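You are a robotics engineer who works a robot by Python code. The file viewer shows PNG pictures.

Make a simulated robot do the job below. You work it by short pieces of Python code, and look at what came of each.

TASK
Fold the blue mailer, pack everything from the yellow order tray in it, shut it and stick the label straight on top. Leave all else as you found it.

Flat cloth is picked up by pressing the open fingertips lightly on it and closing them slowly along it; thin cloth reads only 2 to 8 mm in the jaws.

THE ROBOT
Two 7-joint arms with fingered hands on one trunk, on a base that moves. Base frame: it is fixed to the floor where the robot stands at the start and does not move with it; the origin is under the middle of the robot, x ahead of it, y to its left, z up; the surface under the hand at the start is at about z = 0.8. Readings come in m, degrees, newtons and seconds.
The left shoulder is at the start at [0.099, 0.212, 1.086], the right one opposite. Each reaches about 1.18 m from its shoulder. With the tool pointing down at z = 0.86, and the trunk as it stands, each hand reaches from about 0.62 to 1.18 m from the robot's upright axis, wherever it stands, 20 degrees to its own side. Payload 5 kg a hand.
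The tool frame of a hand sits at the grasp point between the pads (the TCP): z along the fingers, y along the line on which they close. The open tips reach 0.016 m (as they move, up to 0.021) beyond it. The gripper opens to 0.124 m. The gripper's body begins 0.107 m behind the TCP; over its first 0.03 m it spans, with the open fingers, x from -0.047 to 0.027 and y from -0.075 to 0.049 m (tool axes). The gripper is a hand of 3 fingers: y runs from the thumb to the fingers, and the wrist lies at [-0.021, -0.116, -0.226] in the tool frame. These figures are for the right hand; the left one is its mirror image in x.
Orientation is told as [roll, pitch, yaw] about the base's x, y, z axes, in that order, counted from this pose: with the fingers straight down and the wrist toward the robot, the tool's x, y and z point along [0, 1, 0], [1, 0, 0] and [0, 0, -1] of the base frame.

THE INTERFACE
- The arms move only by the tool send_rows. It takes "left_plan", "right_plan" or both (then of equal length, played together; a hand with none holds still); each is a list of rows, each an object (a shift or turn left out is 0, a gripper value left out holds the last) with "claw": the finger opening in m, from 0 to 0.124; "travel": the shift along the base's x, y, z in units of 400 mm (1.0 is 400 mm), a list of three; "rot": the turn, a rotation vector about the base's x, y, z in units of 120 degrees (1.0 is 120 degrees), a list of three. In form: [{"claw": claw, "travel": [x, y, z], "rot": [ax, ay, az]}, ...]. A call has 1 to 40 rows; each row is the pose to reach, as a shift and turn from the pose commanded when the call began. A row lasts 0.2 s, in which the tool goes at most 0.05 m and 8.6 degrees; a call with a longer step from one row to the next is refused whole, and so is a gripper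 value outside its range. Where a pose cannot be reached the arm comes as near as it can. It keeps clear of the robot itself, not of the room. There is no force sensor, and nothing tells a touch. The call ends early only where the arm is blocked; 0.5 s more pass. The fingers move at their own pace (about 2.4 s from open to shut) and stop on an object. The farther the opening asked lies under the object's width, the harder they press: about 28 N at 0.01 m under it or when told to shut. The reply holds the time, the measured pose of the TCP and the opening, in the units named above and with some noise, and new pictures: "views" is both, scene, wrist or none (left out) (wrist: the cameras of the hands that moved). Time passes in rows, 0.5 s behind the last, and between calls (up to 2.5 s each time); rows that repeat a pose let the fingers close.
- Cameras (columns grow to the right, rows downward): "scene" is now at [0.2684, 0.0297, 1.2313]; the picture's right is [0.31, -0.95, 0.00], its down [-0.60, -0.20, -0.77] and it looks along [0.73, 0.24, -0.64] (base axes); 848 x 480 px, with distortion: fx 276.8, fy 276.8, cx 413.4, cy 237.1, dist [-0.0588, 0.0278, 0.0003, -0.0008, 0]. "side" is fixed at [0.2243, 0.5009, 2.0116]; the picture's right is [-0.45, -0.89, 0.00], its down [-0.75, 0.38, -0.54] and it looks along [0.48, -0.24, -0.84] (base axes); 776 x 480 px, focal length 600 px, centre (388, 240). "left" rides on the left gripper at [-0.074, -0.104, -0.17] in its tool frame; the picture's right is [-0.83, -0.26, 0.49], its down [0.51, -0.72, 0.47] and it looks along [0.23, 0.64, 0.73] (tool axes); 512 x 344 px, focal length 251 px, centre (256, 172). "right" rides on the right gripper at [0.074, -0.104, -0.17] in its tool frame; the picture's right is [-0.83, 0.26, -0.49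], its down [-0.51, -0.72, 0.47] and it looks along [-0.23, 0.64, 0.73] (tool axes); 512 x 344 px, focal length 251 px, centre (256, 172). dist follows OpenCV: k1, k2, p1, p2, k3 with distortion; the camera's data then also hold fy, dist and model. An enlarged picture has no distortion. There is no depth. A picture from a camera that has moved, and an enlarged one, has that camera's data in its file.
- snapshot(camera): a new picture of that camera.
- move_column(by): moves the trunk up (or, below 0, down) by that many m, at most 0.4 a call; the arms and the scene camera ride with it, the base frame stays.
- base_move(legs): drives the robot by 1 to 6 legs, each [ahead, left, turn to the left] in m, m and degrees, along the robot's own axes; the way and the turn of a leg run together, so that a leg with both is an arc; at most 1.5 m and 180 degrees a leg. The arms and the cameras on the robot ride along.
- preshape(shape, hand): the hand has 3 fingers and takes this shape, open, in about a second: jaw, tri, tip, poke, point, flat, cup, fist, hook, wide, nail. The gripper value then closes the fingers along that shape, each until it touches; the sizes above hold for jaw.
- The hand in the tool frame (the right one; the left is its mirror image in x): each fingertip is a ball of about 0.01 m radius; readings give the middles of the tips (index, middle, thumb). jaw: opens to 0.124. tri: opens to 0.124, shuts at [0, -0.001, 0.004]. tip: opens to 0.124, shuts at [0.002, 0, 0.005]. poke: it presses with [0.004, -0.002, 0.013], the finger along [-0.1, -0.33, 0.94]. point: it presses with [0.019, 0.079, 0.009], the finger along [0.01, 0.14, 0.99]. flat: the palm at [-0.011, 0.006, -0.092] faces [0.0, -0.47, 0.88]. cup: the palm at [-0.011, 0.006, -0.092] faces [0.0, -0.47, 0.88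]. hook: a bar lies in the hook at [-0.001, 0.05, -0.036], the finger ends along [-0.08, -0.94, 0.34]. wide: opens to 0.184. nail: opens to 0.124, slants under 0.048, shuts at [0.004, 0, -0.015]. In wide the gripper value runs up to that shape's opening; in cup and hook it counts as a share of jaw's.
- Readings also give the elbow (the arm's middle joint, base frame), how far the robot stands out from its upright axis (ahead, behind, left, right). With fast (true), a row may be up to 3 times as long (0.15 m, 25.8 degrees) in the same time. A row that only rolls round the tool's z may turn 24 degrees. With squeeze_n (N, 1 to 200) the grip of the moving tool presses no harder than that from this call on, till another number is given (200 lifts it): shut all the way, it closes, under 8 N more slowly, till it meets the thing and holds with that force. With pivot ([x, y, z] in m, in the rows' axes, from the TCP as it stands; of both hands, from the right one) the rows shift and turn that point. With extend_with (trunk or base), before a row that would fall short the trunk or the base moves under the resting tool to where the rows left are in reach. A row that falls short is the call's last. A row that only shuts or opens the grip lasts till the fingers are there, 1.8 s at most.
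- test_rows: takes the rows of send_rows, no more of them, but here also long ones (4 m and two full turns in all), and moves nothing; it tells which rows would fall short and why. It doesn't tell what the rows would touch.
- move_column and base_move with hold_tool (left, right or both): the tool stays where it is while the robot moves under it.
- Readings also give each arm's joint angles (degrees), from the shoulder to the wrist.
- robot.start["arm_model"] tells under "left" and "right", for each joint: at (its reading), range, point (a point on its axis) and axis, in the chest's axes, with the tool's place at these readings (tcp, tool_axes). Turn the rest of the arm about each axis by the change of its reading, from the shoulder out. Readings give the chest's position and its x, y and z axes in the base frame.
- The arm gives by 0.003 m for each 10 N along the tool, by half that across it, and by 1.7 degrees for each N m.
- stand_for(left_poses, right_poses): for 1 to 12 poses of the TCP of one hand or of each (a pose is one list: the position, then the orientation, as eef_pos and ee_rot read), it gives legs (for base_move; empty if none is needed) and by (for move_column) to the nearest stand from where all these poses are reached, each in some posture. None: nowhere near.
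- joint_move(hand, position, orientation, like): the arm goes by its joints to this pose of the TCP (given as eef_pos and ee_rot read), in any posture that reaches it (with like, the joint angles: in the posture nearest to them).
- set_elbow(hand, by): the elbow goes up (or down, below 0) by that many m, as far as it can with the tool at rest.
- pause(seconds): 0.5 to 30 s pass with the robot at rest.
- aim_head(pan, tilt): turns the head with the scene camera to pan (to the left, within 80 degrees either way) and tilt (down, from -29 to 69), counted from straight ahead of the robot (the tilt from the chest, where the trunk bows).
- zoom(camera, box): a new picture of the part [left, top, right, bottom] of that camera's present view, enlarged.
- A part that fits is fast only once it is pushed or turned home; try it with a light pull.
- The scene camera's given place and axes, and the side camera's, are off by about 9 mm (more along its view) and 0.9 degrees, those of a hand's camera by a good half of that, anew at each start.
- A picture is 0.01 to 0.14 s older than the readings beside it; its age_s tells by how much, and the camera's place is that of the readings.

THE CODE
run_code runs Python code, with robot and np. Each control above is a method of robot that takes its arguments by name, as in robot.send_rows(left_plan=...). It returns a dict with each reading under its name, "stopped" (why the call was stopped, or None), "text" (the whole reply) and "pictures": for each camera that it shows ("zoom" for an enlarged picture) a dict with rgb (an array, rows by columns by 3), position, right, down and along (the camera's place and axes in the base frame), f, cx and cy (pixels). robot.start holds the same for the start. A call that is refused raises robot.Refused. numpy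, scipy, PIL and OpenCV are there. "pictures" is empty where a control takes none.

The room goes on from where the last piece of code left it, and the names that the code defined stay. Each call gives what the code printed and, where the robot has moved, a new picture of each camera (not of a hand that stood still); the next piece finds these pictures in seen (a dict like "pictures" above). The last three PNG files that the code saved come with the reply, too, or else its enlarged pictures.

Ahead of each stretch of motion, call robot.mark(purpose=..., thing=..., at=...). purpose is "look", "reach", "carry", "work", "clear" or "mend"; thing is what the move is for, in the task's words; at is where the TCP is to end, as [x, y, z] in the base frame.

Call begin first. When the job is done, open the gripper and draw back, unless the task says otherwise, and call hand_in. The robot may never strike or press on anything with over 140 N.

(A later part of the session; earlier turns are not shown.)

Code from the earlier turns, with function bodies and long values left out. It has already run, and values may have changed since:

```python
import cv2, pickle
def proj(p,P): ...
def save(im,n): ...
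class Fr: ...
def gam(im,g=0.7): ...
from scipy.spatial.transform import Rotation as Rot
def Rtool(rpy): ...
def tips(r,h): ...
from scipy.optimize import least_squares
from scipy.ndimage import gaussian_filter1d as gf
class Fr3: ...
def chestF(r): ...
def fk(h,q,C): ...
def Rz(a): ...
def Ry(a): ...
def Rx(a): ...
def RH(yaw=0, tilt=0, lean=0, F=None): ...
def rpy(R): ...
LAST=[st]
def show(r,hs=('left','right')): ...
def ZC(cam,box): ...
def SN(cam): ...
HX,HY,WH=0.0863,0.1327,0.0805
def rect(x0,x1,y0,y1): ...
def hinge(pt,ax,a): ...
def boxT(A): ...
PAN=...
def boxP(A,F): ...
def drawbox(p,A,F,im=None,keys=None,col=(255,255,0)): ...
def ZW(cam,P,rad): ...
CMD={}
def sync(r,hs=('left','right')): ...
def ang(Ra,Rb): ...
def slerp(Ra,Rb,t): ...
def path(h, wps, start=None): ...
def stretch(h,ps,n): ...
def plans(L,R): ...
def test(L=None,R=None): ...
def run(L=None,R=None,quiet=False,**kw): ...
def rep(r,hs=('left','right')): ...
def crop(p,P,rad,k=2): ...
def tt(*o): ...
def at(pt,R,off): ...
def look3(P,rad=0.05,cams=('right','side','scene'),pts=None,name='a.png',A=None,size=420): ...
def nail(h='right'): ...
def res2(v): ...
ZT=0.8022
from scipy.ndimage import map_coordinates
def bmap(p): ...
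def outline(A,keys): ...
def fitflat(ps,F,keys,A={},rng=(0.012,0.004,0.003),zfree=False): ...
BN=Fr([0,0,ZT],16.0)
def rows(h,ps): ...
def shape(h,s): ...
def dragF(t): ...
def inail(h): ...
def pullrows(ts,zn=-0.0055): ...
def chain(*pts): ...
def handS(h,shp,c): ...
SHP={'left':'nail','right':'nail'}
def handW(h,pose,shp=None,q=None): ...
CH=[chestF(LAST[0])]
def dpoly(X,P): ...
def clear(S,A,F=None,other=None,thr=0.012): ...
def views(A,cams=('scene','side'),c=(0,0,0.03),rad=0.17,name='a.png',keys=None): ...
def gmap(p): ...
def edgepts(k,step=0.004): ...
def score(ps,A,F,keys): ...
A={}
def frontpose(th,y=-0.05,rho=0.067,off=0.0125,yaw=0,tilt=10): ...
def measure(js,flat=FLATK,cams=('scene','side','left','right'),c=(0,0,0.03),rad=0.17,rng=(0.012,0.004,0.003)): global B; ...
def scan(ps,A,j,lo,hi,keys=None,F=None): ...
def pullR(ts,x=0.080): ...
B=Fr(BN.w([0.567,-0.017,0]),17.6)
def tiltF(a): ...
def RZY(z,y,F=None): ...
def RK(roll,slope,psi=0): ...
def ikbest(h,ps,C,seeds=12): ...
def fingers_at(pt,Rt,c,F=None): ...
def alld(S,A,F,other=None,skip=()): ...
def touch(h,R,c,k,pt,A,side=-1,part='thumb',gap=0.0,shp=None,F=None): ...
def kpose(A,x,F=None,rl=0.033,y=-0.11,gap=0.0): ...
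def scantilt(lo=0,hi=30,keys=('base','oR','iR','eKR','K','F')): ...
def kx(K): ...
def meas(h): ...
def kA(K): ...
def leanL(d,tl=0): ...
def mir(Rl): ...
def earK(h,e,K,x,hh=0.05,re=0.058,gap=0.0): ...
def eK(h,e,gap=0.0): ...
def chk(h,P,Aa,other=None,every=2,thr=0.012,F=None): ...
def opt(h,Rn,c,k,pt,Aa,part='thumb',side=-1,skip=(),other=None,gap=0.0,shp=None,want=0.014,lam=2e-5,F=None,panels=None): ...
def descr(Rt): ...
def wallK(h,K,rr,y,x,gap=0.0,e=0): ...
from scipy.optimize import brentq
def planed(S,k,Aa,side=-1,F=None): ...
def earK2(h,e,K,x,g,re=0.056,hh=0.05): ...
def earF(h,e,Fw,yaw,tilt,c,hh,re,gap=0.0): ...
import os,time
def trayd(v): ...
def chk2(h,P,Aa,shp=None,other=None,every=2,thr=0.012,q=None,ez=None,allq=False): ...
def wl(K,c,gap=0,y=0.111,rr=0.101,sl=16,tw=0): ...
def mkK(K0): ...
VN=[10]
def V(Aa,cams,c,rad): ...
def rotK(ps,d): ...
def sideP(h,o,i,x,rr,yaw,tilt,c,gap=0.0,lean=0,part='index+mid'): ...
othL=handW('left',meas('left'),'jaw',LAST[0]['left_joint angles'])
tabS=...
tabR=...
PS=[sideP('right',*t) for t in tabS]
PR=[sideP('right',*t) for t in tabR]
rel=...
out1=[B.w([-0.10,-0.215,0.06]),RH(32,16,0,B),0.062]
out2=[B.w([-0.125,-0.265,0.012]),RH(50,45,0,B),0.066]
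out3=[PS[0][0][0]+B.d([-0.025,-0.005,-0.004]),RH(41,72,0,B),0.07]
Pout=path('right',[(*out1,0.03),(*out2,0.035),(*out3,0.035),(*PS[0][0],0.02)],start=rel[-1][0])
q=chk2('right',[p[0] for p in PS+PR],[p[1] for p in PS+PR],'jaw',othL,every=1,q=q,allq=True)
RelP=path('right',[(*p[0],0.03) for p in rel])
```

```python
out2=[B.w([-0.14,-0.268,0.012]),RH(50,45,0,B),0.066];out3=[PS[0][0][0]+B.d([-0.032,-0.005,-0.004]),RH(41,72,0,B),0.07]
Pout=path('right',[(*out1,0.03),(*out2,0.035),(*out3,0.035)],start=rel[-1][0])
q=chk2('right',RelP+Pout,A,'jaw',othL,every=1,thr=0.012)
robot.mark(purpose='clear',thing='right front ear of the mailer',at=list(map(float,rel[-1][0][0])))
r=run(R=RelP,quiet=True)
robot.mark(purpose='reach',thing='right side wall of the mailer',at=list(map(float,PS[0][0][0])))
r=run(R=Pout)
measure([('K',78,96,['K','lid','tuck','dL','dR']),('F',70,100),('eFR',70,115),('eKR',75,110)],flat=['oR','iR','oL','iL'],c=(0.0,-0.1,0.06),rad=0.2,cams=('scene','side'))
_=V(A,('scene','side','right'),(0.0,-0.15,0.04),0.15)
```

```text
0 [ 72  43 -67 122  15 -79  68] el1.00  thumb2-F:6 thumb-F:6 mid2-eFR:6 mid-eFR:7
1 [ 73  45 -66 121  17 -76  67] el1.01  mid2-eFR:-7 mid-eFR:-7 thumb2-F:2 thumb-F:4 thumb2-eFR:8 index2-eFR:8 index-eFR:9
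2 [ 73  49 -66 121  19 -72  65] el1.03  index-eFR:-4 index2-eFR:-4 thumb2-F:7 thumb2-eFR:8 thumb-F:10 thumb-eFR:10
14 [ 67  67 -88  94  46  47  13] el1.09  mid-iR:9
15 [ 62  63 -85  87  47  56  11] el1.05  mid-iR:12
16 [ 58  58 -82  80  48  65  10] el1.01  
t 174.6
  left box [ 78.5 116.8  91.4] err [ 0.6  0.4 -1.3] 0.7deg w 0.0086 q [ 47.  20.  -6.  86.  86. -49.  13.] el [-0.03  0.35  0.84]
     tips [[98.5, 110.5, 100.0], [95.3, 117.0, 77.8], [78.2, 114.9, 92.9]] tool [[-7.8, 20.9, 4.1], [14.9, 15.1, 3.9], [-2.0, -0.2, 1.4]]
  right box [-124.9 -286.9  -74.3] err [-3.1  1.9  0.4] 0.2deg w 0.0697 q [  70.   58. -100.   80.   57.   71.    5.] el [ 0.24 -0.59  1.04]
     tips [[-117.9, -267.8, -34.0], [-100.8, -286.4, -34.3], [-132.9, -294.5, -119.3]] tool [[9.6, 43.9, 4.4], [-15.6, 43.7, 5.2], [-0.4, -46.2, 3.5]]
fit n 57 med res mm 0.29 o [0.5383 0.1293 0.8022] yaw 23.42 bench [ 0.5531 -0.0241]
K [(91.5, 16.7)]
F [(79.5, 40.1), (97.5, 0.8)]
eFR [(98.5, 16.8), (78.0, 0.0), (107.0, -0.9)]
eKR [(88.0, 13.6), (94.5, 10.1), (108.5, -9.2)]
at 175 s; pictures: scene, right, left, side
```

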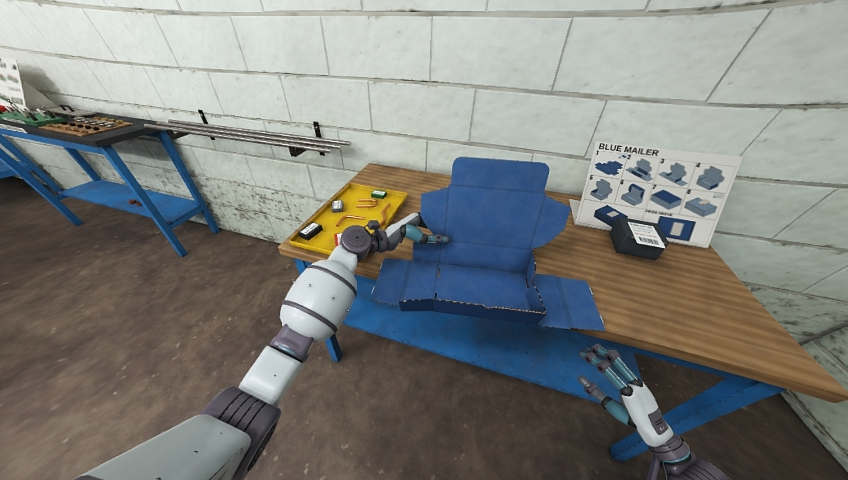

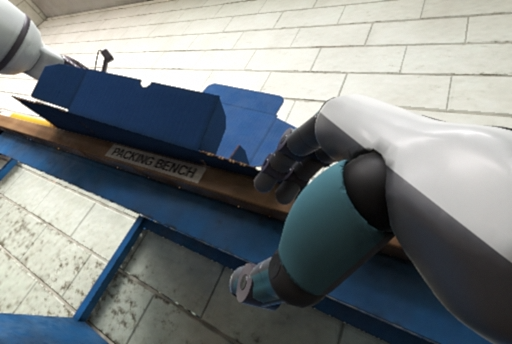

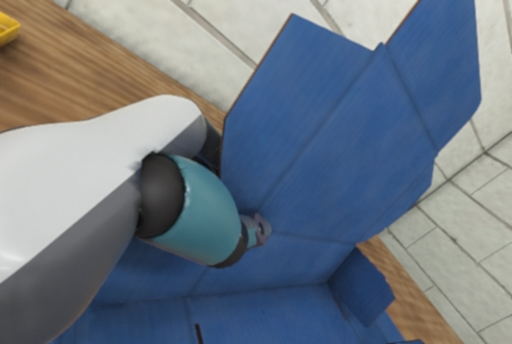

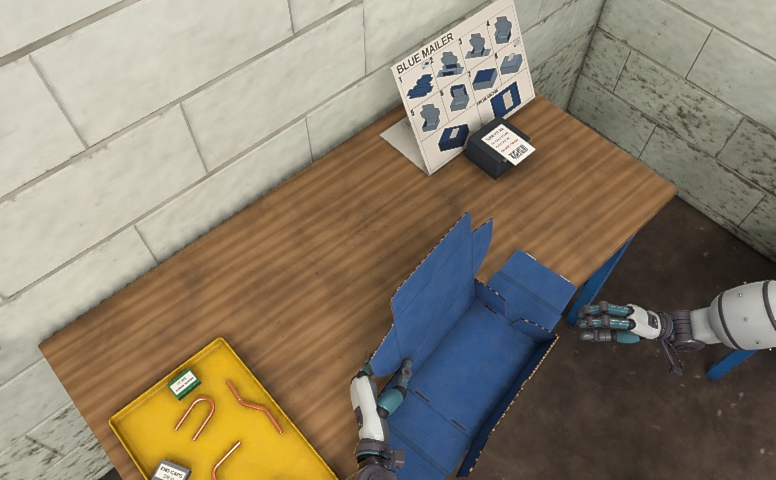

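View /workdir/runs/start0/v13.png

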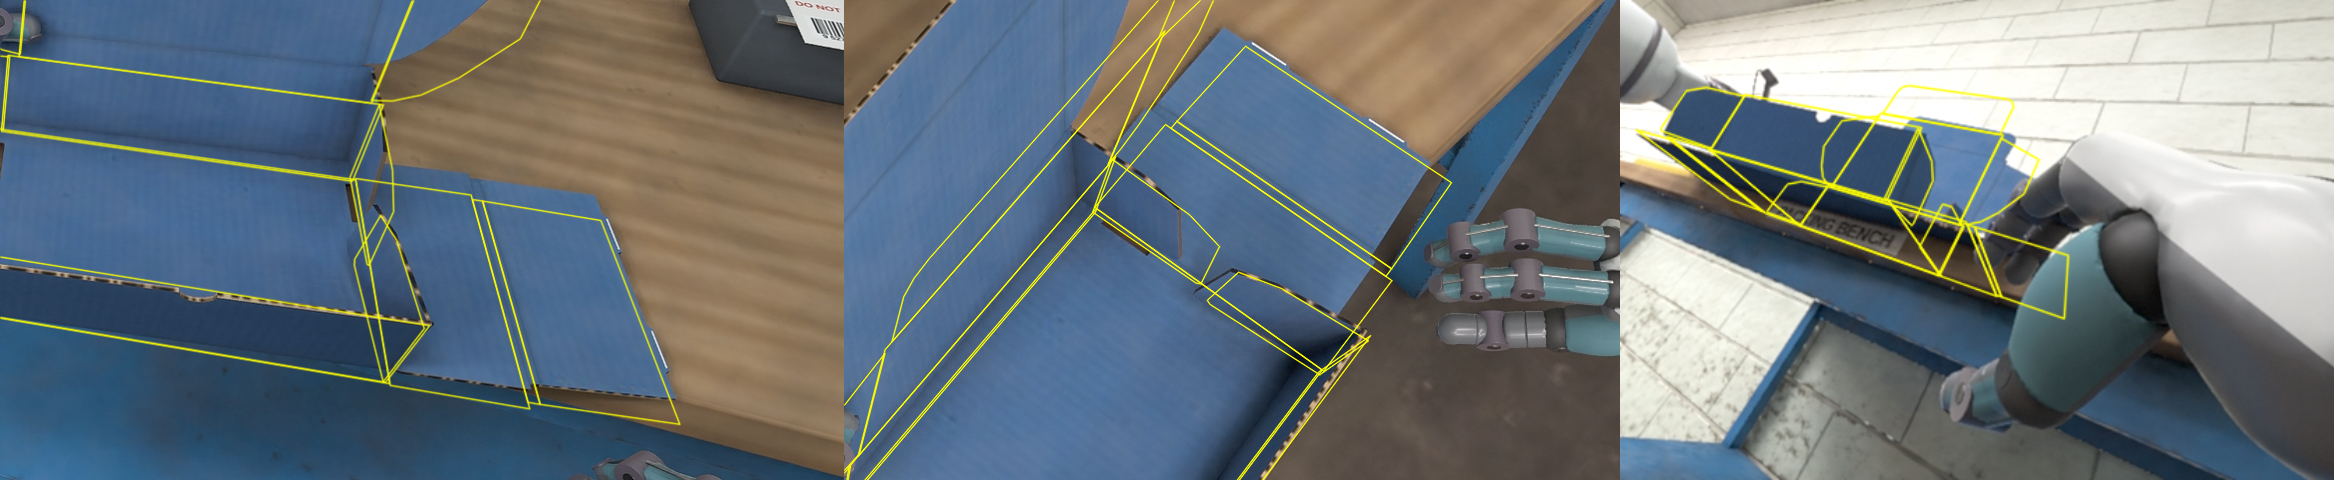

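```python
A.update(K=87,lid=1,eFR=95,eKR=92,F=80)
pv0=np.array([0.547,0.1443,ZT])+Rz(19.93)@np.array([0.0863,0.117,0])
def Brot(yaw): return Fr(pv0-Rz(yaw)@np.array([0.0863,0.117,0]),yaw)
ps=[ZW('side',B.w([0.0,0,0]),0.28),ZW('scene',B.w([0.0,0,0]),0.28)]
for yw in (24,26,28):
    F_=fitflat(ps,Brot(yw),['oR','iR','oL','iL'],A,rng=(0.012,0.006,0.003))
B=F_
_=V(A,('scene','side','right'),(0.0,-0.0,0.04),0.28)
```

```text
fit n 140 med res mm 0.29 o [0.5479 0.1319 0.8022] yaw 25.07 bench [ 0.563  -0.0242]
fit n 136 med res mm 0.32 o [0.5479 0.1319 0.8022] yaw 25.07 bench [ 0.563  -0.0242]
fit n 139 med res mm 0.32 o [0.5479 0.1318 0.8022] yaw 25.06 bench [ 0.563  -0.0243]
at 175 s; pictures: none, as the robot has not moved
```

View /workdir/runs/start0/v14.png

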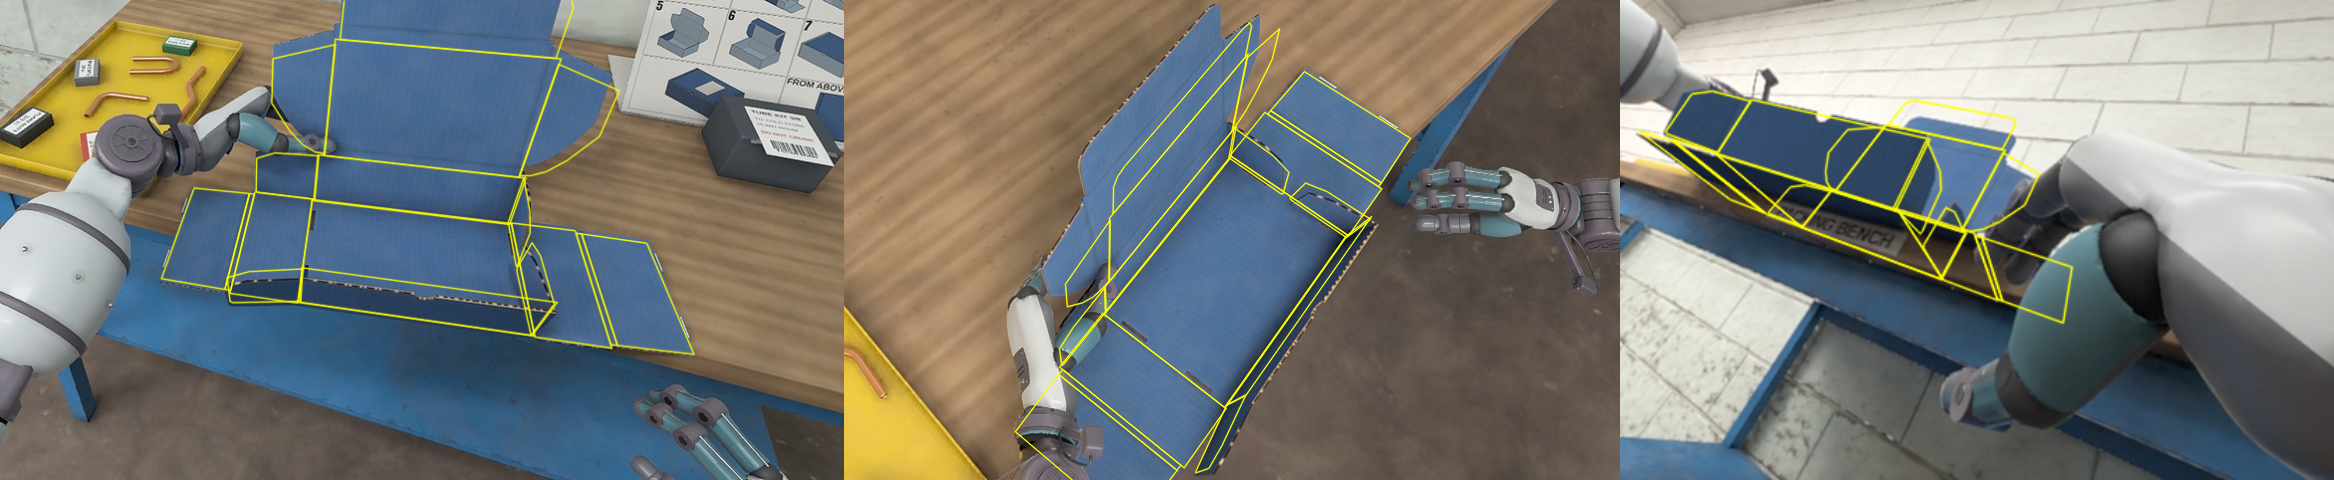

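```python
A['lid']=0
measure([('K',70,96,['K','lid','tuck','dL','dR']),('F',60,100),('eFR',70,115),('eKR',75,110)],flat=None,c=(0.0,-0.0,0.1),rad=0.28,cams=('scene','side'))
print(np.round(BN.l(tips(LAST[0],'right')),3),np.round(B.l(tips(LAST[0],'left'))*1000,1))
pp=tips(LAST[0],'left');pc_=(pp[0]+pp[2])/2
dR=Rz(-9.5);tg=[pc_+dR@(CMD['left'][0]-pc_)+BN.d([0.018,0,0]),dR@CMD['left'][1],CMD['left'][2]]
Bp=Fr(pc_+dR@(B.o-pc_)+BN.d([0.018,0,0]),B.yaw-9.5);print(BN.l(Bp.o),Bp.yaw)
print(clear(handW('right',meas('right'),'jaw'),A,F=Bp,thr=0.03))
CH[0]=chestF(LAST[0]);q=chk2('left',[tg],A,'jaw',thr=-1)
S=handW('left',tg,'jaw',q=q);print({k:round(float(trayd(v)),3) for k,v in S.items()},clear({k:S[k] for k in('fore','wrist')},A,F=Bp,thr=0.08))
_=V(A,('scene','side'),(0.0,-0.0,0.1),0.28)
```

```text
K [(79.0, 155.5), (94.0, -10.8), (86.5, -21.0)]
F [(74.0, 53.4), (70.5, 47.7), (89.5, 9.7)]
eFR [(105.5, 23.7), (102.0, 18.4), (92.0, 0.0)]
eKR [(94.0, 21.7), (99.0, 7.0)]
[[ 0.466 -0.287 -0.034]
 [ 0.485 -0.305 -0.034]
 [ 0.453 -0.315 -0.119]] [[112.5 112.9 100. ]
 [109.8 119.6  77.8]
 [ 92.6 119.1  92.9]]
[ 0.5606 -0.0088  0.    ] 15.561846037563296
mid-iR:13 mid2-iR:13 index-iR:19 index2-iR:19
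0 [ 54  20  -7  75  94 -59   3] el0.87   TRAY-wrist:11
{'thumb': 0.201, 'thumb2': 0.124, 'index': 0.218, 'index2': 0.163, 'mid': 0.205, 'mid2': 0.146, 'palm': 0.075, 'wrist': 0.011, 'cam': 0.109, 'fore': 0.044} wrist-bench:45 fore-iL:58 wrist-iL:63 fore-bench:73 fore-eFL:80
at 175 s; pictures: v15.png
```

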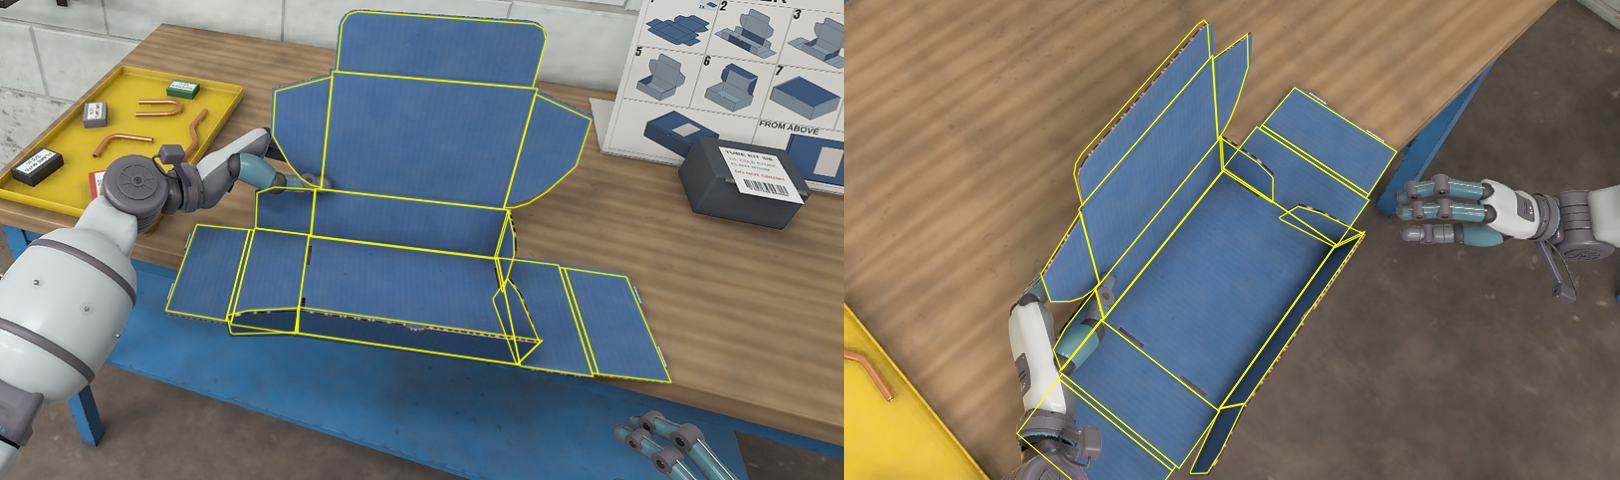

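View /workdir/runs/start0/v15.png

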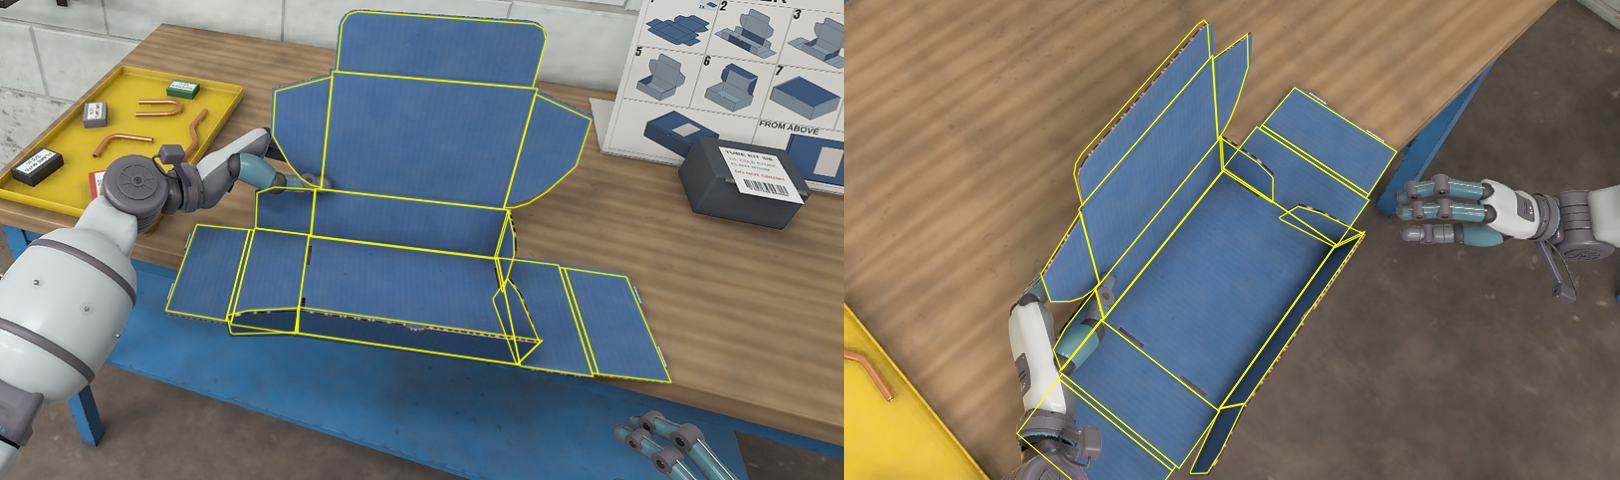

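```python
dR=Rz(-9);tg=[pc_+dR@(CMD['left'][0]-pc_)+BN.d([0.016,0,0]),dR@CMD['left'][1],CMD['left'][2]]
robot.mark(purpose='mend',thing='blue mailer',at=list(map(float,tg[0])))
r=run(L=path('left',[(*tg,0.006)]))
B=Fr(pc_+dR@(B.o-pc_)+BN.d([0.016,0,0]),B.yaw-8)
ps=[ZW('side',B.w([0.0,0,0]),0.28),ZW('scene',B.w([0.0,0,0]),0.28)]
B=fitflat(ps,B,['oR','iR','oL','iL'],A,rng=(0.02,0.012,0.006,0.003))
measure([('K',70,96,['K','lid','tuck','dL','dR']),('F',60,100),('eFR',70,115),('eKR',75,110)],flat=None,c=(0.0,-0.0,0.1),rad=0.28,cams=('scene','side'))
_=V(A,('scene','side'),(0.0,-0.0,0.1),0.28)
```

```text
t 176.0
  left box [109.3 118.5  91.3] err [ 0.2 -1.  -1.4] 0.7deg w 0.0086 q [ 54.  20.  -7.  76.  93. -59.   4.] el [0.02 0.36 0.87]
     tips [[127.2, 107.6, 100.0], [125.6, 114.7, 77.7], [109.5, 117.6, 92.1]] tool [[-7.8, 20.9, 4.1], [14.9, 15.1, 3.9], [-1.0, 0.5, 0.6]]
  right box [-145.2 -262.9  -74.7] err [-2.5  2.2  0. ] 0.2deg w 0.0697 q [  70.   58. -100.   80.   57.   71.    5.] el [ 0.24 -0.58  1.04]
     tips [[-136.5, -244.5, -34.4], [-121.1, -264.5, -34.7], [-153.8, -269.8, -119.7]] tool [[9.6, 43.9, 4.4], [-15.6, 43.7, 5.2], [-0.4, -46.2, 3.5]]
fit n 121 med res mm 0.28 o [0.5479 0.1409 0.8022] yaw 19.76 bench [ 0.5656 -0.0155]
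K [(78.5, 189.8)]
F [(74.5, 53.1), (71.0, 51.5), (92.5, 5.6)]
eFR [(104.0, 25.3), (78.5, -2.1), (83.5, -2.3)]
eKR [(93.0, 20.5), (81.0, -2.3), (107.5, -5.4)]
at 176 s; pictures: scene, left, side, v16.png
```

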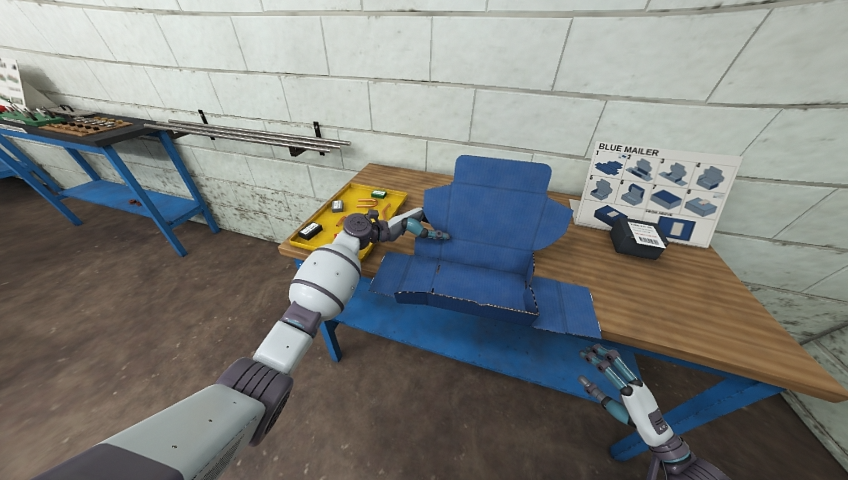

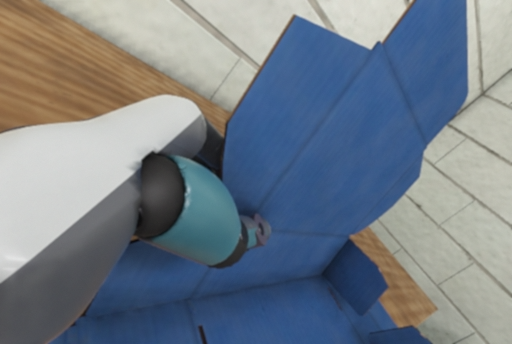

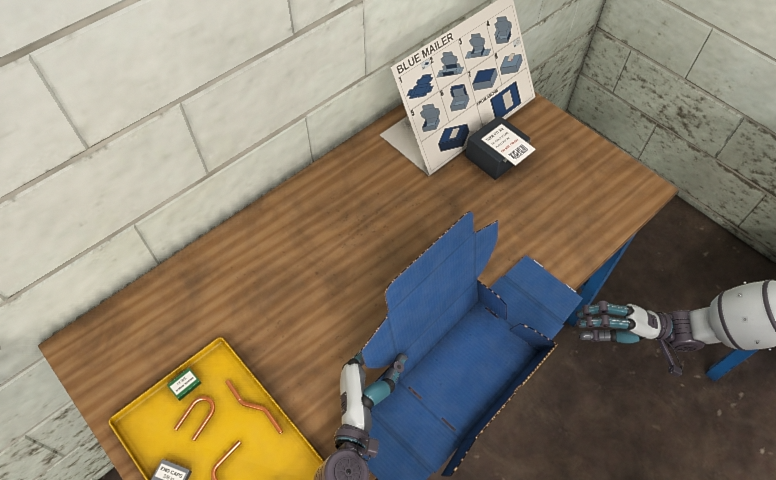

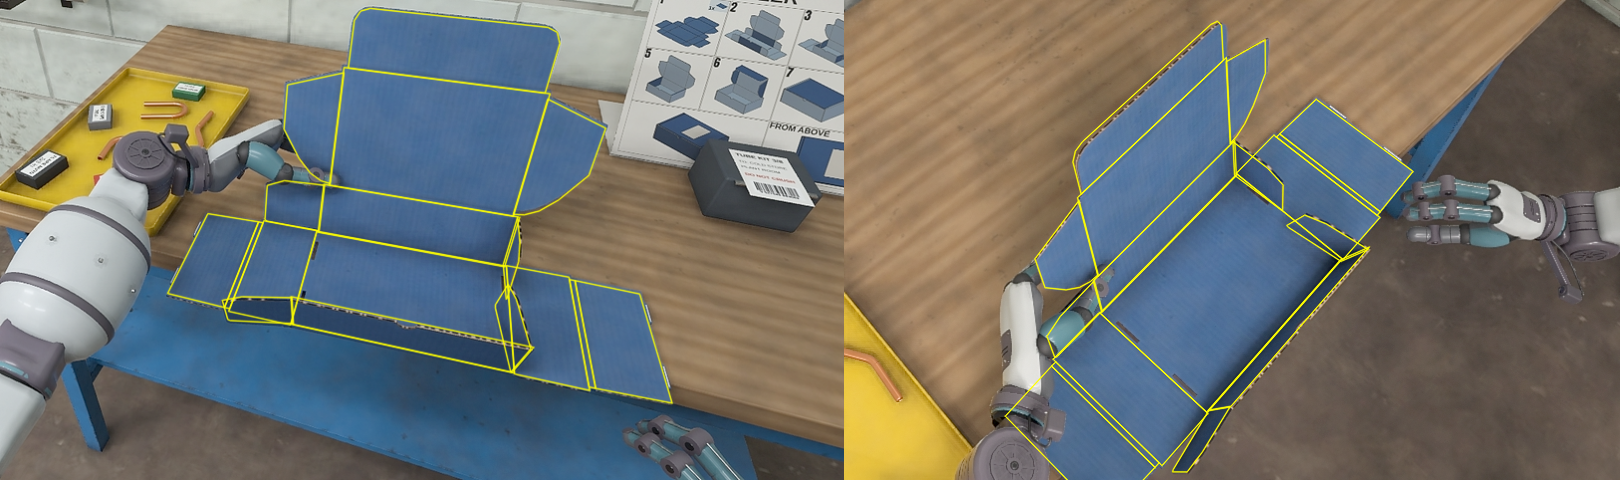

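View /workdir/runs/start0/v16.png

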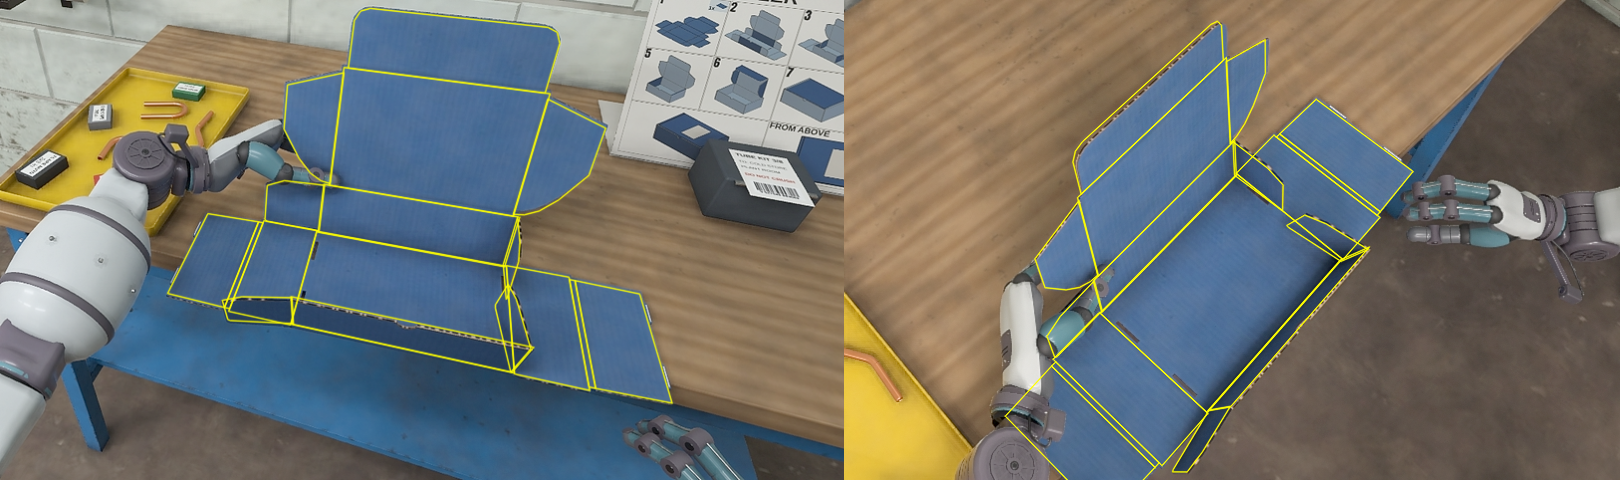

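```python
pp=tips(LAST[0],'left');pc_=(pp[0]+pp[2])/2
def about(ps,c,dR,t=(0,0,0)): return [c+dR@(ps[0]-c)+np.array(t),dR@ps[1],ps[2]]
t1=B.d([-0.008,0,0]);w1=about(CMD['left'],pc_,Rz(-1.5),t1);c1=pc_+t1
w2=about(w1,c1,B.R@Rx(4)@B.R.T,[0,0,-0.003]);c2=c1+[0,0,-0.003]
w3=about(w2,c2,B.R@Ry(-4)@B.R.T,B.d([-0.016,0,0.0015]))
q=chk2('left',[w1,w2,w3],A,'jaw',thr=-1,every=1)
robot.mark(purpose='work',thing='back wall of the mailer',at=list(map(float,w3[0])))
r=run(L=path('left',[(*w1,0.008),(*w2,0.005),(*w3,0.008)]),quiet=True)
B=Fr(B.o+t1,B.yaw-1.2)
ps=[ZW('side',B.w([0.0,0,0]),0.28),ZW('scene',B.w([0.0,0,0]),0.28)]
B=fitflat(ps,B,['oR','iR','oL','iL'],A,rng=(0.02,0.012,0.006,0.003));rep(r)
measure([('K',70,96,['K','lid','tuck','dL','dR']),('F',60,100),('eFR',70,115),('eKR',75,110)],flat=None,c=(0.0,-0.0,0.1),rad=0.28,cams=('scene','side'))
_=V(A,('scene','side','right'),(0.0,-0.0,0.1),0.28)
```

```text
0 [ 53  20  -6  76  94 -61   3] el0.87   TRAY-wrist:11
1 [ 54  21  -8  77  91 -60   5] el0.87   TRAY-wrist:26
2 [ 51  21  -6  80  92 -59   2] el0.86   TRAY-wrist:22
fit n 134 med res mm 0.42 o [0.5318 0.1391 0.8022] yaw 18.41 bench [ 0.5495 -0.0129]
t 177.6
  left box [ 84.5 120.1  90.5] err [ 0.6  0.8 -0.5] 0.6deg w 0.0087 q [ 51.  22.  -7.  80.  92. -59.   2.] el [-0.    0.36  0.86]
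     tips [[101.8, 111.0, 99.6], [102.1, 118.1, 76.1], [82.7, 119.1, 90.6]] tool [[-7.5, 19.9, 3.5], [16.5, 15.0, 5.1], [-0.8, -1.5, 1.0]]
  right box [-100.8 -289.9  -74.6] err [-2.7  1.9  0.1] 0.2deg w 0.0697 q [  70.   58. -100.   80.   57.   71.    5.] el [ 0.24 -0.58  1.04]
     tips [[-94.3, -270.7, -34.3], [-76.7, -288.8, -34.6], [-108.5, -297.8, -119.6]] tool [[9.6, 43.9, 4.4], [-15.6, 43.7, 5.2], [-0.4, -46.2, 3.5]]
K [(86.0, 206.3), (80.5, 47.0)]
F [(76.0, 59.0), (73.0, 49.8), (94.0, 6.7)]
eFR [(104.0, 21.6), (88.5, -1.1), (82.0, -2.2)]
eKR [(94.5, 15.0), (79.0, -5.4)]
at 178 s; pictures: scene, left, side
```

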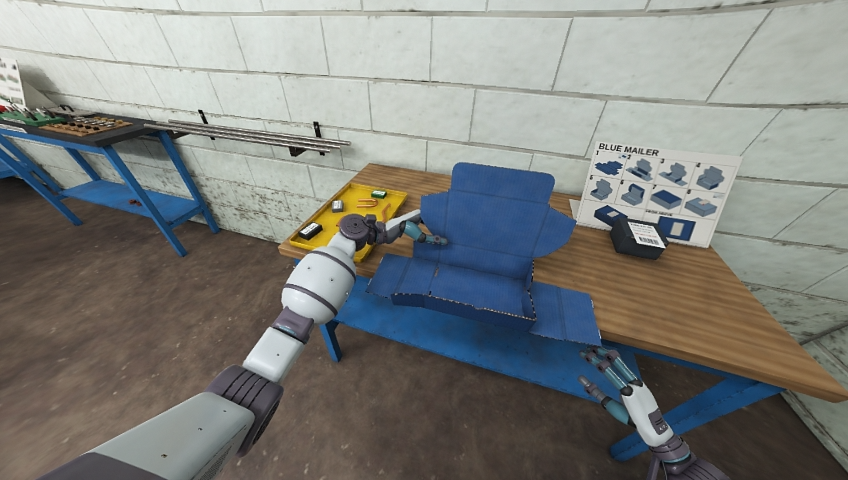

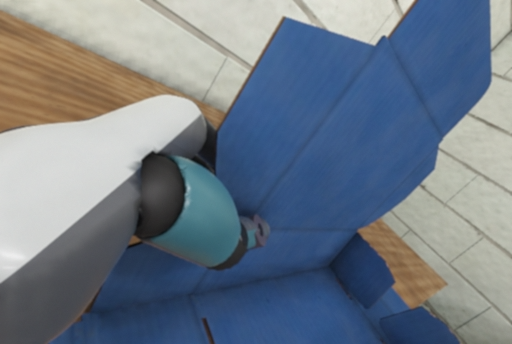

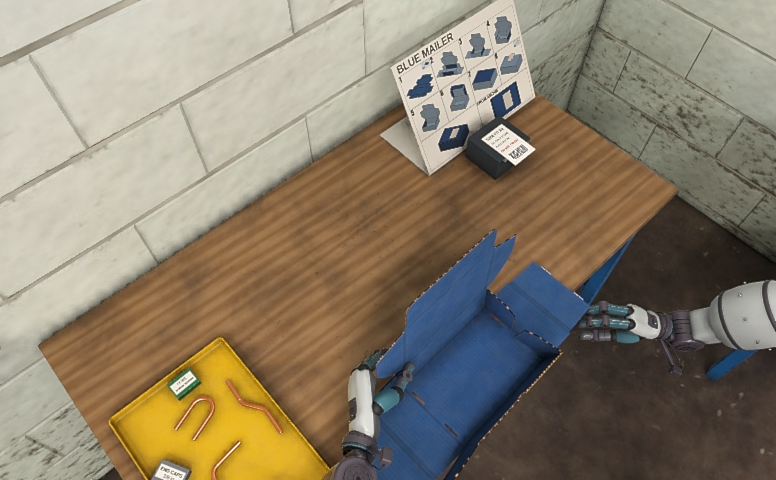

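```python
A.update(F=75,eFR=103,eKR=93.5,K=86,lid=0)
tabS=[(0,0,-0.066,0.135,38,76,0.07,0.008),(8,0,-0.066,0.135,39,76,0.062),(18,0,-0.065,0.135,42,75,0.048),(30,0,-0.063,0.135,47,73,0.032),(43,0,-0.061,0.137,54,71,0.024),(56,0,-0.059,0.14,61,68,0.024),(69,0,-0.057,0.143,68,65,0.03),(81,0,-0.055,0.145,74,62,0.04),(90,0,-0.053,0.146,79,60,0.045)]
PS=[sideP('right',*t) for t in tabS]
othL=handW('left',meas('left'),'jaw',LAST[0]['left_joint angles']);CH[0]=chestF(LAST[0])
Pa=path('right',[(PS[0][0][0]+[0,0,-0.008],PS[0][0][1],0.07,0.018)])
q=chk2('right',Pa,A,'jaw',othL,every=1);q=chk2('right',[p[0] for p in PS],[p[1] for p in PS],'jaw',othL,every=1,q=q)
r=run(L=path('left',[(CMD['left'][0]+[0,0,-0.002],None,None,None)]),R=Pa,quiet=True)
robot.mark(purpose='work',thing='right side wall of the mailer',at=list(map(float,PS[-1][0][0])))
r=run(R=path('right',[(*p[0],0.03) for p in PS[:4]]))
A.update(oR=30,iR=0)
measure([('oR',5,50,['oR','sR','iR'])],flat=['oL','iL'],c=(0.0,-0.1,0.05),rad=0.28,cams=('scene','side'))
_=V(A,('scene','side','right'),(0.0,-0.0,0.1),0.28)
```

```text
0 [ 65  56 -94  78  57  71   5] el1.02  mid2-iR:10
1 [ 62  54 -89  76  57  71   4] el1.00  mid2-iR:10 mid-bench:11
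0 [ 61  55 -86  78  55  69   5] el1.00  mid2-iR:4 index2-iR:6 index-iR:9 mid-iR:9 mid-bench:11
1 [ 61  58 -83  82  54  66   6] el1.02  index2-iR:-2 mid2-iR:1 index-iR:1 mid-iR:4 mid-bench:11
2 [ 62  60 -82  86  51  63   9] el1.04  index2-iR:-2 index-iR:1 mid2-iR:4 mid-iR:7
3 [ 66  63 -82  89  47  59  15] el1.06  index2-iR:-4 index-iR:1 mid2-iR:8 mid-iR:9
4 [ 71  64 -83  90  39  56  25] el1.08  index2-iR:-1 index-iR:1 mid2-iR:11 mid-iR:11
5 [ 76  64 -84  91  31  54  35] el1.10  index-iR:1 index2-iR:5 mid-iR:11
6 [ 81  62 -85  90  23  54  44] el1.10  index-iR:1 mid-iR:10 index2-iR:10
7 [ 84  60 -86  89  15  54  52] el1.11  index-iR:1 mid-iR:8
8 [ 86  57 -86  87  10  56  57] el1.11  index-iR:1 mid-iR:6
t 180.2
  left box [ 84.6 120.3  89.3] err [0.8 1.  0.3] 0.6deg w 0.0087 q [ 51.  21.  -7.  80.  92. -59.   2.] el [-0.01  0.36  0.86]
     tips [[102.0, 111.3, 98.3], [102.3, 118.3, 74.8], [83.8, 118.5, 89.8]] tool [[-7.5, 19.9, 3.5], [16.5, 15.0, 5.1], [-1.2, -0.4, 1.6]]
  right box [ -66.1 -271.4   29.1] err [-1.2  0.7 -0.1] 0.1deg w 0.0268 q [ 78.  63. -99.  89.  55.  63.  11.] el [ 0.25 -0.61  1.09]
     tips [[-64.6, -257.4, 49.4], [-47.5, -274.4, 50.6], [-68.4, -273.3, 8.8]] tool [[8.5, 22.7, 4.8], [-15.6, 23.6, 3.7], [0.4, -20.3, 3.1]]
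fit n 43 med res mm 0.22 o [0.5279 0.1419 0.8022] yaw 17.38 bench [ 0.5466 -0.0091]
oR [(30.5, 52.0), (16.0, -2.8)]
at 180 s; pictures: scene, right, side
```

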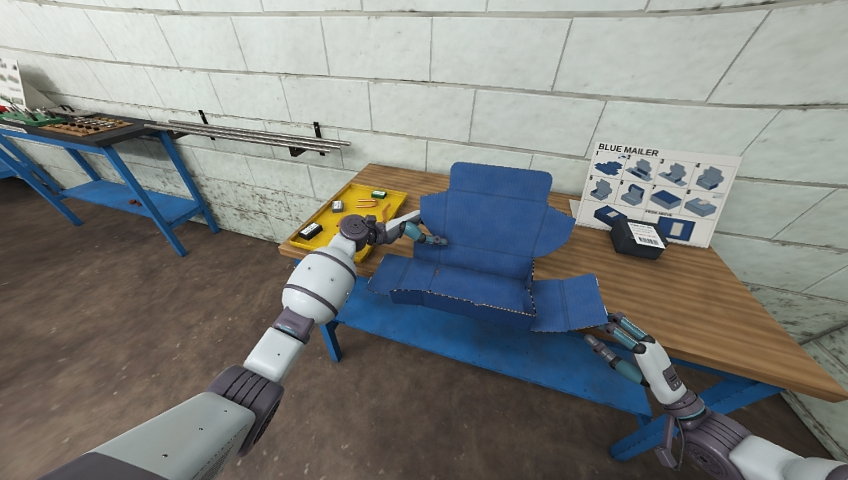

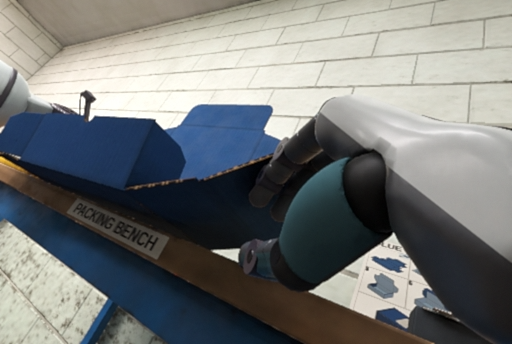

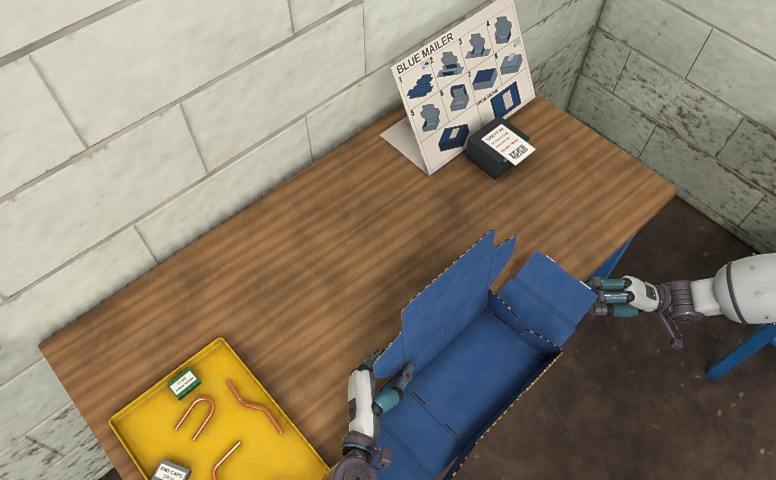

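View /workdir/runs/start0/v18.png

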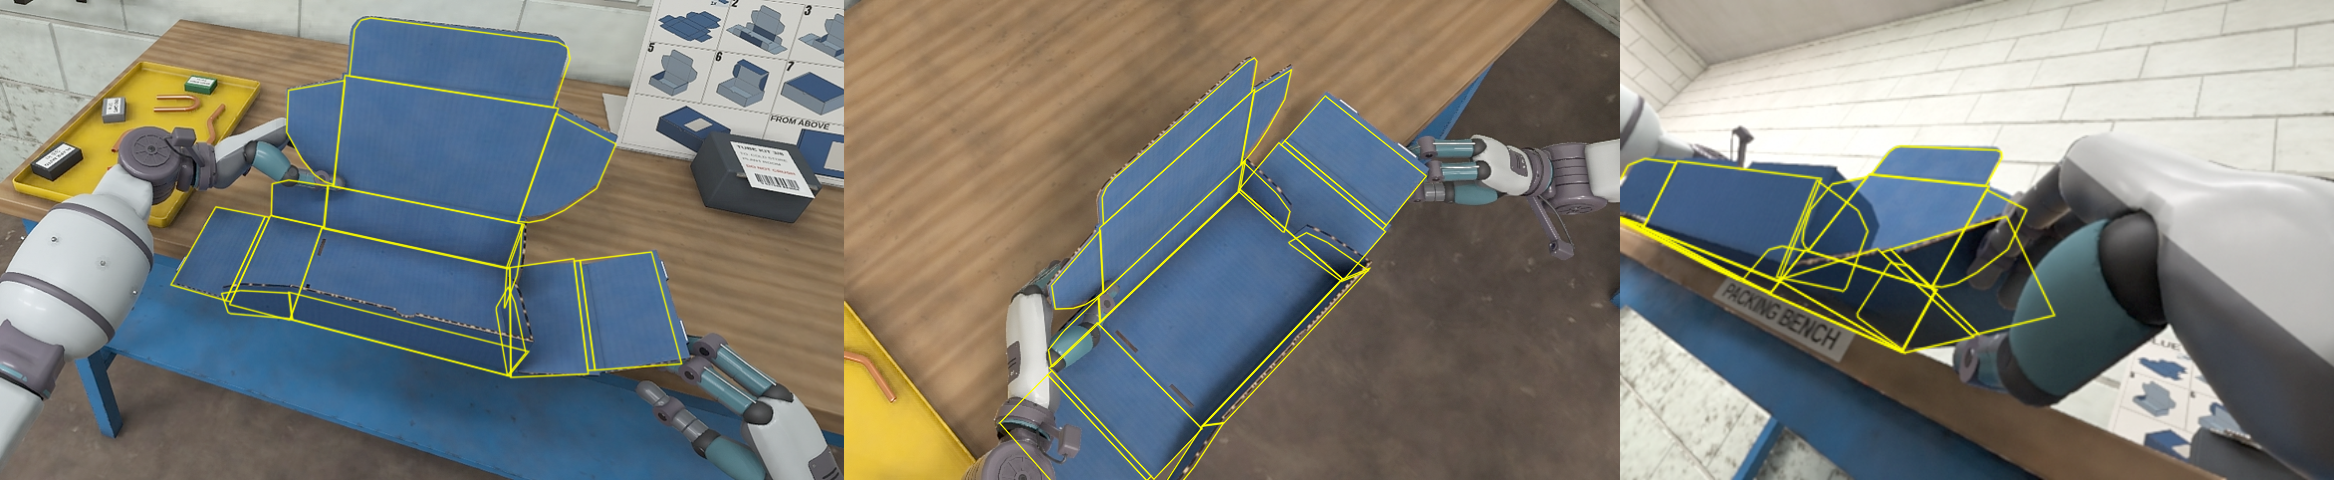

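```python
from matplotlib.path import Path as MP
def inpoly(P2,Q2):
    ins=np.zeros(len(Q2),bool)
    for a,b in zip(P2,np.roll(P2,-1,0)):
        m=(a[1]>Q2[:,1])!=(b[1]>Q2[:,1]);ins^=m&(Q2[:,0]<a[0]+(Q2[:,1]-a[1])*(b[0]-a[0])/(b[1]-a[1]+1e-12))
    return ins
ES={}
for k,P in PAN.items():
    pts=[];ds=[]
    for a,b in zip(P,np.roll(P,-1,0)):
        l=np.linalg.norm(b-a);t=(b-a)/l
        for s_ in np.arange(0.003,l-0.002,0.005):
            x=a+t*s_
            shared=any(k2!=k and dpoly(x[None],P2)[0]<0.0012 for k2,P2 in PAN.items())
            pts.append(np.r_[x[:2],-0.001,shared]);ds.append(t)
    ES[k]=(np.array(pts),np.array(ds))
def armS(r=None):
    r=r or LAST[0];out=[]
    for h in('left','right'):
        S=handW(h,[np.array(r[h+'_eef_pos']),Rtool(r[h+'_ee_rot']),min(0.124,max(0,r[h+'_gripper_width']))],SHP[h] if SHP[h] in('jaw','nail') else 'jaw',q=r[h+'_joint angles']);out+=list(S.values())
    return np.vstack(out)
def visib(p,W,lab,Aa,F,HS):
    o=p['position'];D=W-o;L=np.linalg.norm(D,axis=1);U=D/L[:,None];ok=np.ones(len(W),bool);T=boxT(Aa)
    for k in PAN:
        Rk=F.R@T[k][:3,:3];ok_=F.w(T[k][:3,3]+T[k][:3,:3]@[0,0,-0.001]);ol=(o-ok_)@Rk;ul=U@Rk
        t=-ol[2]/(ul[:,2]+1e-12);Q=ol+t[:,None]*ul;ok&=~((t>0)&(t<L-0.004)&inpoly(PAN[k][:,:2],Q[:,:2])&(lab!=k))
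    if HS is not None:
        H=HS[np.linalg.norm(HS[:,:3]-o,axis=1)>HS[:,3]+0.025];C=H[:,:3]-o;t=U@C.T;d2=(C*C).sum(1)[None]-t*t
        ok&=~((t>0)&(t<L[:,None])&(d2<(H[:,3]+0.004)**2)).any(1)
    return ok
def fit6(ps,F,Aa,free,pose=(0,1,2,3,4,5),keys=None,rng=(0.01,0.006,0.004,0.003),sig=(0.02,0.02,0.003,1.5,1.5,5),asig=15,quiet=False):
    keys=keys or list(PAN);HS=armS();lab=np.concatenate([[k]*len(ES[k][0]) for k in keys]);sh=np.concatenate([ES[k][0][:,3] for k in keys])>0
    R0_=F.R.copy();o0=F.o.copy();z0=np.zeros(6)
    def st(x):
        v=np.zeros(6);v[list(pose)]=x[:len(pose)]
        return Fr3(o0+R0_@v[:3]*0.001,R0_@Rot.from_rotvec(np.radians(v[3:])).as_matrix()),{**Aa,**{k:Aa.get(k,0)+d for k,d in zip(free,x[len(pose):])}}
    def geo(x):
        Fx,Ax=st(x);T=boxT(Ax)
        return Fx.w(np.vstack([ES[k][0][:,:3]@T[k][:3,:3].T+T[k][:3,3] for k in keys])),np.vstack([ES[k][1]@T[k][:3,:3].T for k in keys])@Fx.R.T
    sg=np.r_[[(np.array(sig)*[1000,1000,1000,1,1,1])[i] for i in pose],[asig]*len(free)];x=np.zeros(len(sg))
    for rg in rng:
        W,D=geo(x);Fx,Ax=st(x);ob=[]
        for p in ps:
            if 'g' not in p: p['g']=gmap(p)
            dep=(W-p['position'])@p['along'];uv=proj(p,W);t=proj(p,W+D*0.001)-uv;ln=np.linalg.norm(t,axis=1);t/=ln[:,None]+1e-9;n=np.c_[t[:,1],-t[:,0]];k=p['f']*0.001/dep
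            h_,w_=p['rgb'].shape[:2];ok=(dep>0.03)&(uv[:,0]>5)&(uv[:,0]<w_-5)&(uv[:,1]>5)&(uv[:,1]<h_-5)&(ln>0.3*k)&visib(p,W,lab,Ax,Fx,HS)
            I=np.where(ok)[0];s_=np.arange(-rg*1000,rg*1000+.01,0.25);Q=uv[I,None]+n[I,None]*(s_[None,:,None]*k[I,None,None])-0.5
            gx=np.stack([map_coordinates(p['g'][0][...,c],[Q[...,1],Q[...,0]],order=1) for c in range(3)],-1);gy=np.stack([map_coordinates(p['g'][1][...,c],[Q[...,1],Q[...,0]],order=1) for c in range(3)],-1)
            gn=np.linalg.norm(gx*n[I,None,0:1]+gy*n[I,None,1:2],axis=2);gt=np.linalg.norm(gx*t[I,None,0:1]+gy*t[I,None,1:2],axis=2)
            e=gf(np.maximum(0,gn-0.8*gt),3.5,axis=1,mode='nearest') if False else cv2.GaussianBlur(np.maximum(0,gn-0.8*gt),(0,1),3.5,sigmaY=0)
            j=np.argmax(np.tanh(e/5)*np.exp(-0.5*(s_/(rg*900))**2)+0.02*e,1);ev=e[np.arange(len(I)),j];g=(ev>1.2)&(j>1)&(j<len(s_)-2)
            ob.append((p,I[g],(Q[np.arange(len(I)),j]+0.5)[g],n[I[g]],k[I[g]],np.tanh(ev[g]/4)*np.where(sh[I[g]],0.6,1)))
        def rs(x):
            W,_=geo(x);r_=np.concatenate([((proj(p,W[I])-u)*n).sum(1)/k for p,I,u,n,k,w in ob]);w=np.concatenate([o[5] for o in ob])
            return np.r_[np.sign(r_)*np.sqrt(np.log1p((r_/1.2)**2))*w,x/sg*1.5]
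        so=least_squares(rs,x,max_nfev=15,diff_step=None);x=so.x
    Fx,Ax=st(x);sd=np.sqrt(np.diag(np.linalg.inv(so.jac.T@so.jac)))*1.5
    e_=Rot.from_matrix(Fx.R).as_euler('ZYX',degrees=True);Fx.yaw=e_[0]
    if not quiet: print('n',[len(o[1]) for o in ob],'bench',np.round(BN.l(Fx.o),4),'yaw %.1f pitch %.1f roll %.1f'%tuple(e_),' '.join('%s=%.1f(%.1f)'%(k,Ax[k],s_) for k,s_ in zip(free,sd[len(pose):])))
    return Fx,Ax
def pics(c=(0,0,0.08),rad=0.26,hands=('left','right')): return [ZW('scene',B.w(c),rad),ZW('side',B.w(c),rad)]+[SN(h) for h in hands]
def show(ps,Aa,F,keys=None):
    ims=[]
    for p in ps:
        im=drawbox(p,Aa,F,keys=keys) if Aa is not None else gam(p['rgb']);ims.append(cv2.resize(im,None,fx=480/im.shape[0],fy=480/im.shape[0]))
    VN[0]+=1;n='v%d.png'%VN[0];save(np.hstack(ims),n);print(n)
t0=time.time();ps=pics()
F6,A6=fit6(ps,B,A,['K','lid','F','eFR','eKR','oR','iR','oL','eFL']);print(time.time()-t0)
F6,A6=fit6(ps,F6,A6,['K','lid','F','eFR','eKR','oR','iR','oL','eFL'],rng=(0.005,0.003))
show([ps[0],ps[1],ps[3]],A6,F6)
```

```text
n [1116, 1027, 612, 919] bench [ 0.5466 -0.0123  0.0068] yaw 17.2 pitch 1.8 roll -1.6 K=86.8(0.2) lid=1.5(0.3) F=75.6(0.2) eFR=103.0(0.4) eKR=95.0(0.4) oR=20.5(0.4) iR=12.5(0.8) oL=1.7(0.1) eFL=-9.3(0.4)
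5.736475229263306
n [1114, 1030, 611, 917] bench [ 0.5466 -0.0123  0.0068] yaw 17.2 pitch 1.8 roll -1.6 K=86.9(0.2) lid=1.4(0.3) F=75.5(0.2) eFR=103.0(0.4) eKR=95.1(0.4) oR=20.3(0.4) iR=12.9(0.8) oL=1.7(0.1) eFL=-9.3(0.4)
v19.png
at 180 s; pictures: none, as the robot has not moved
```

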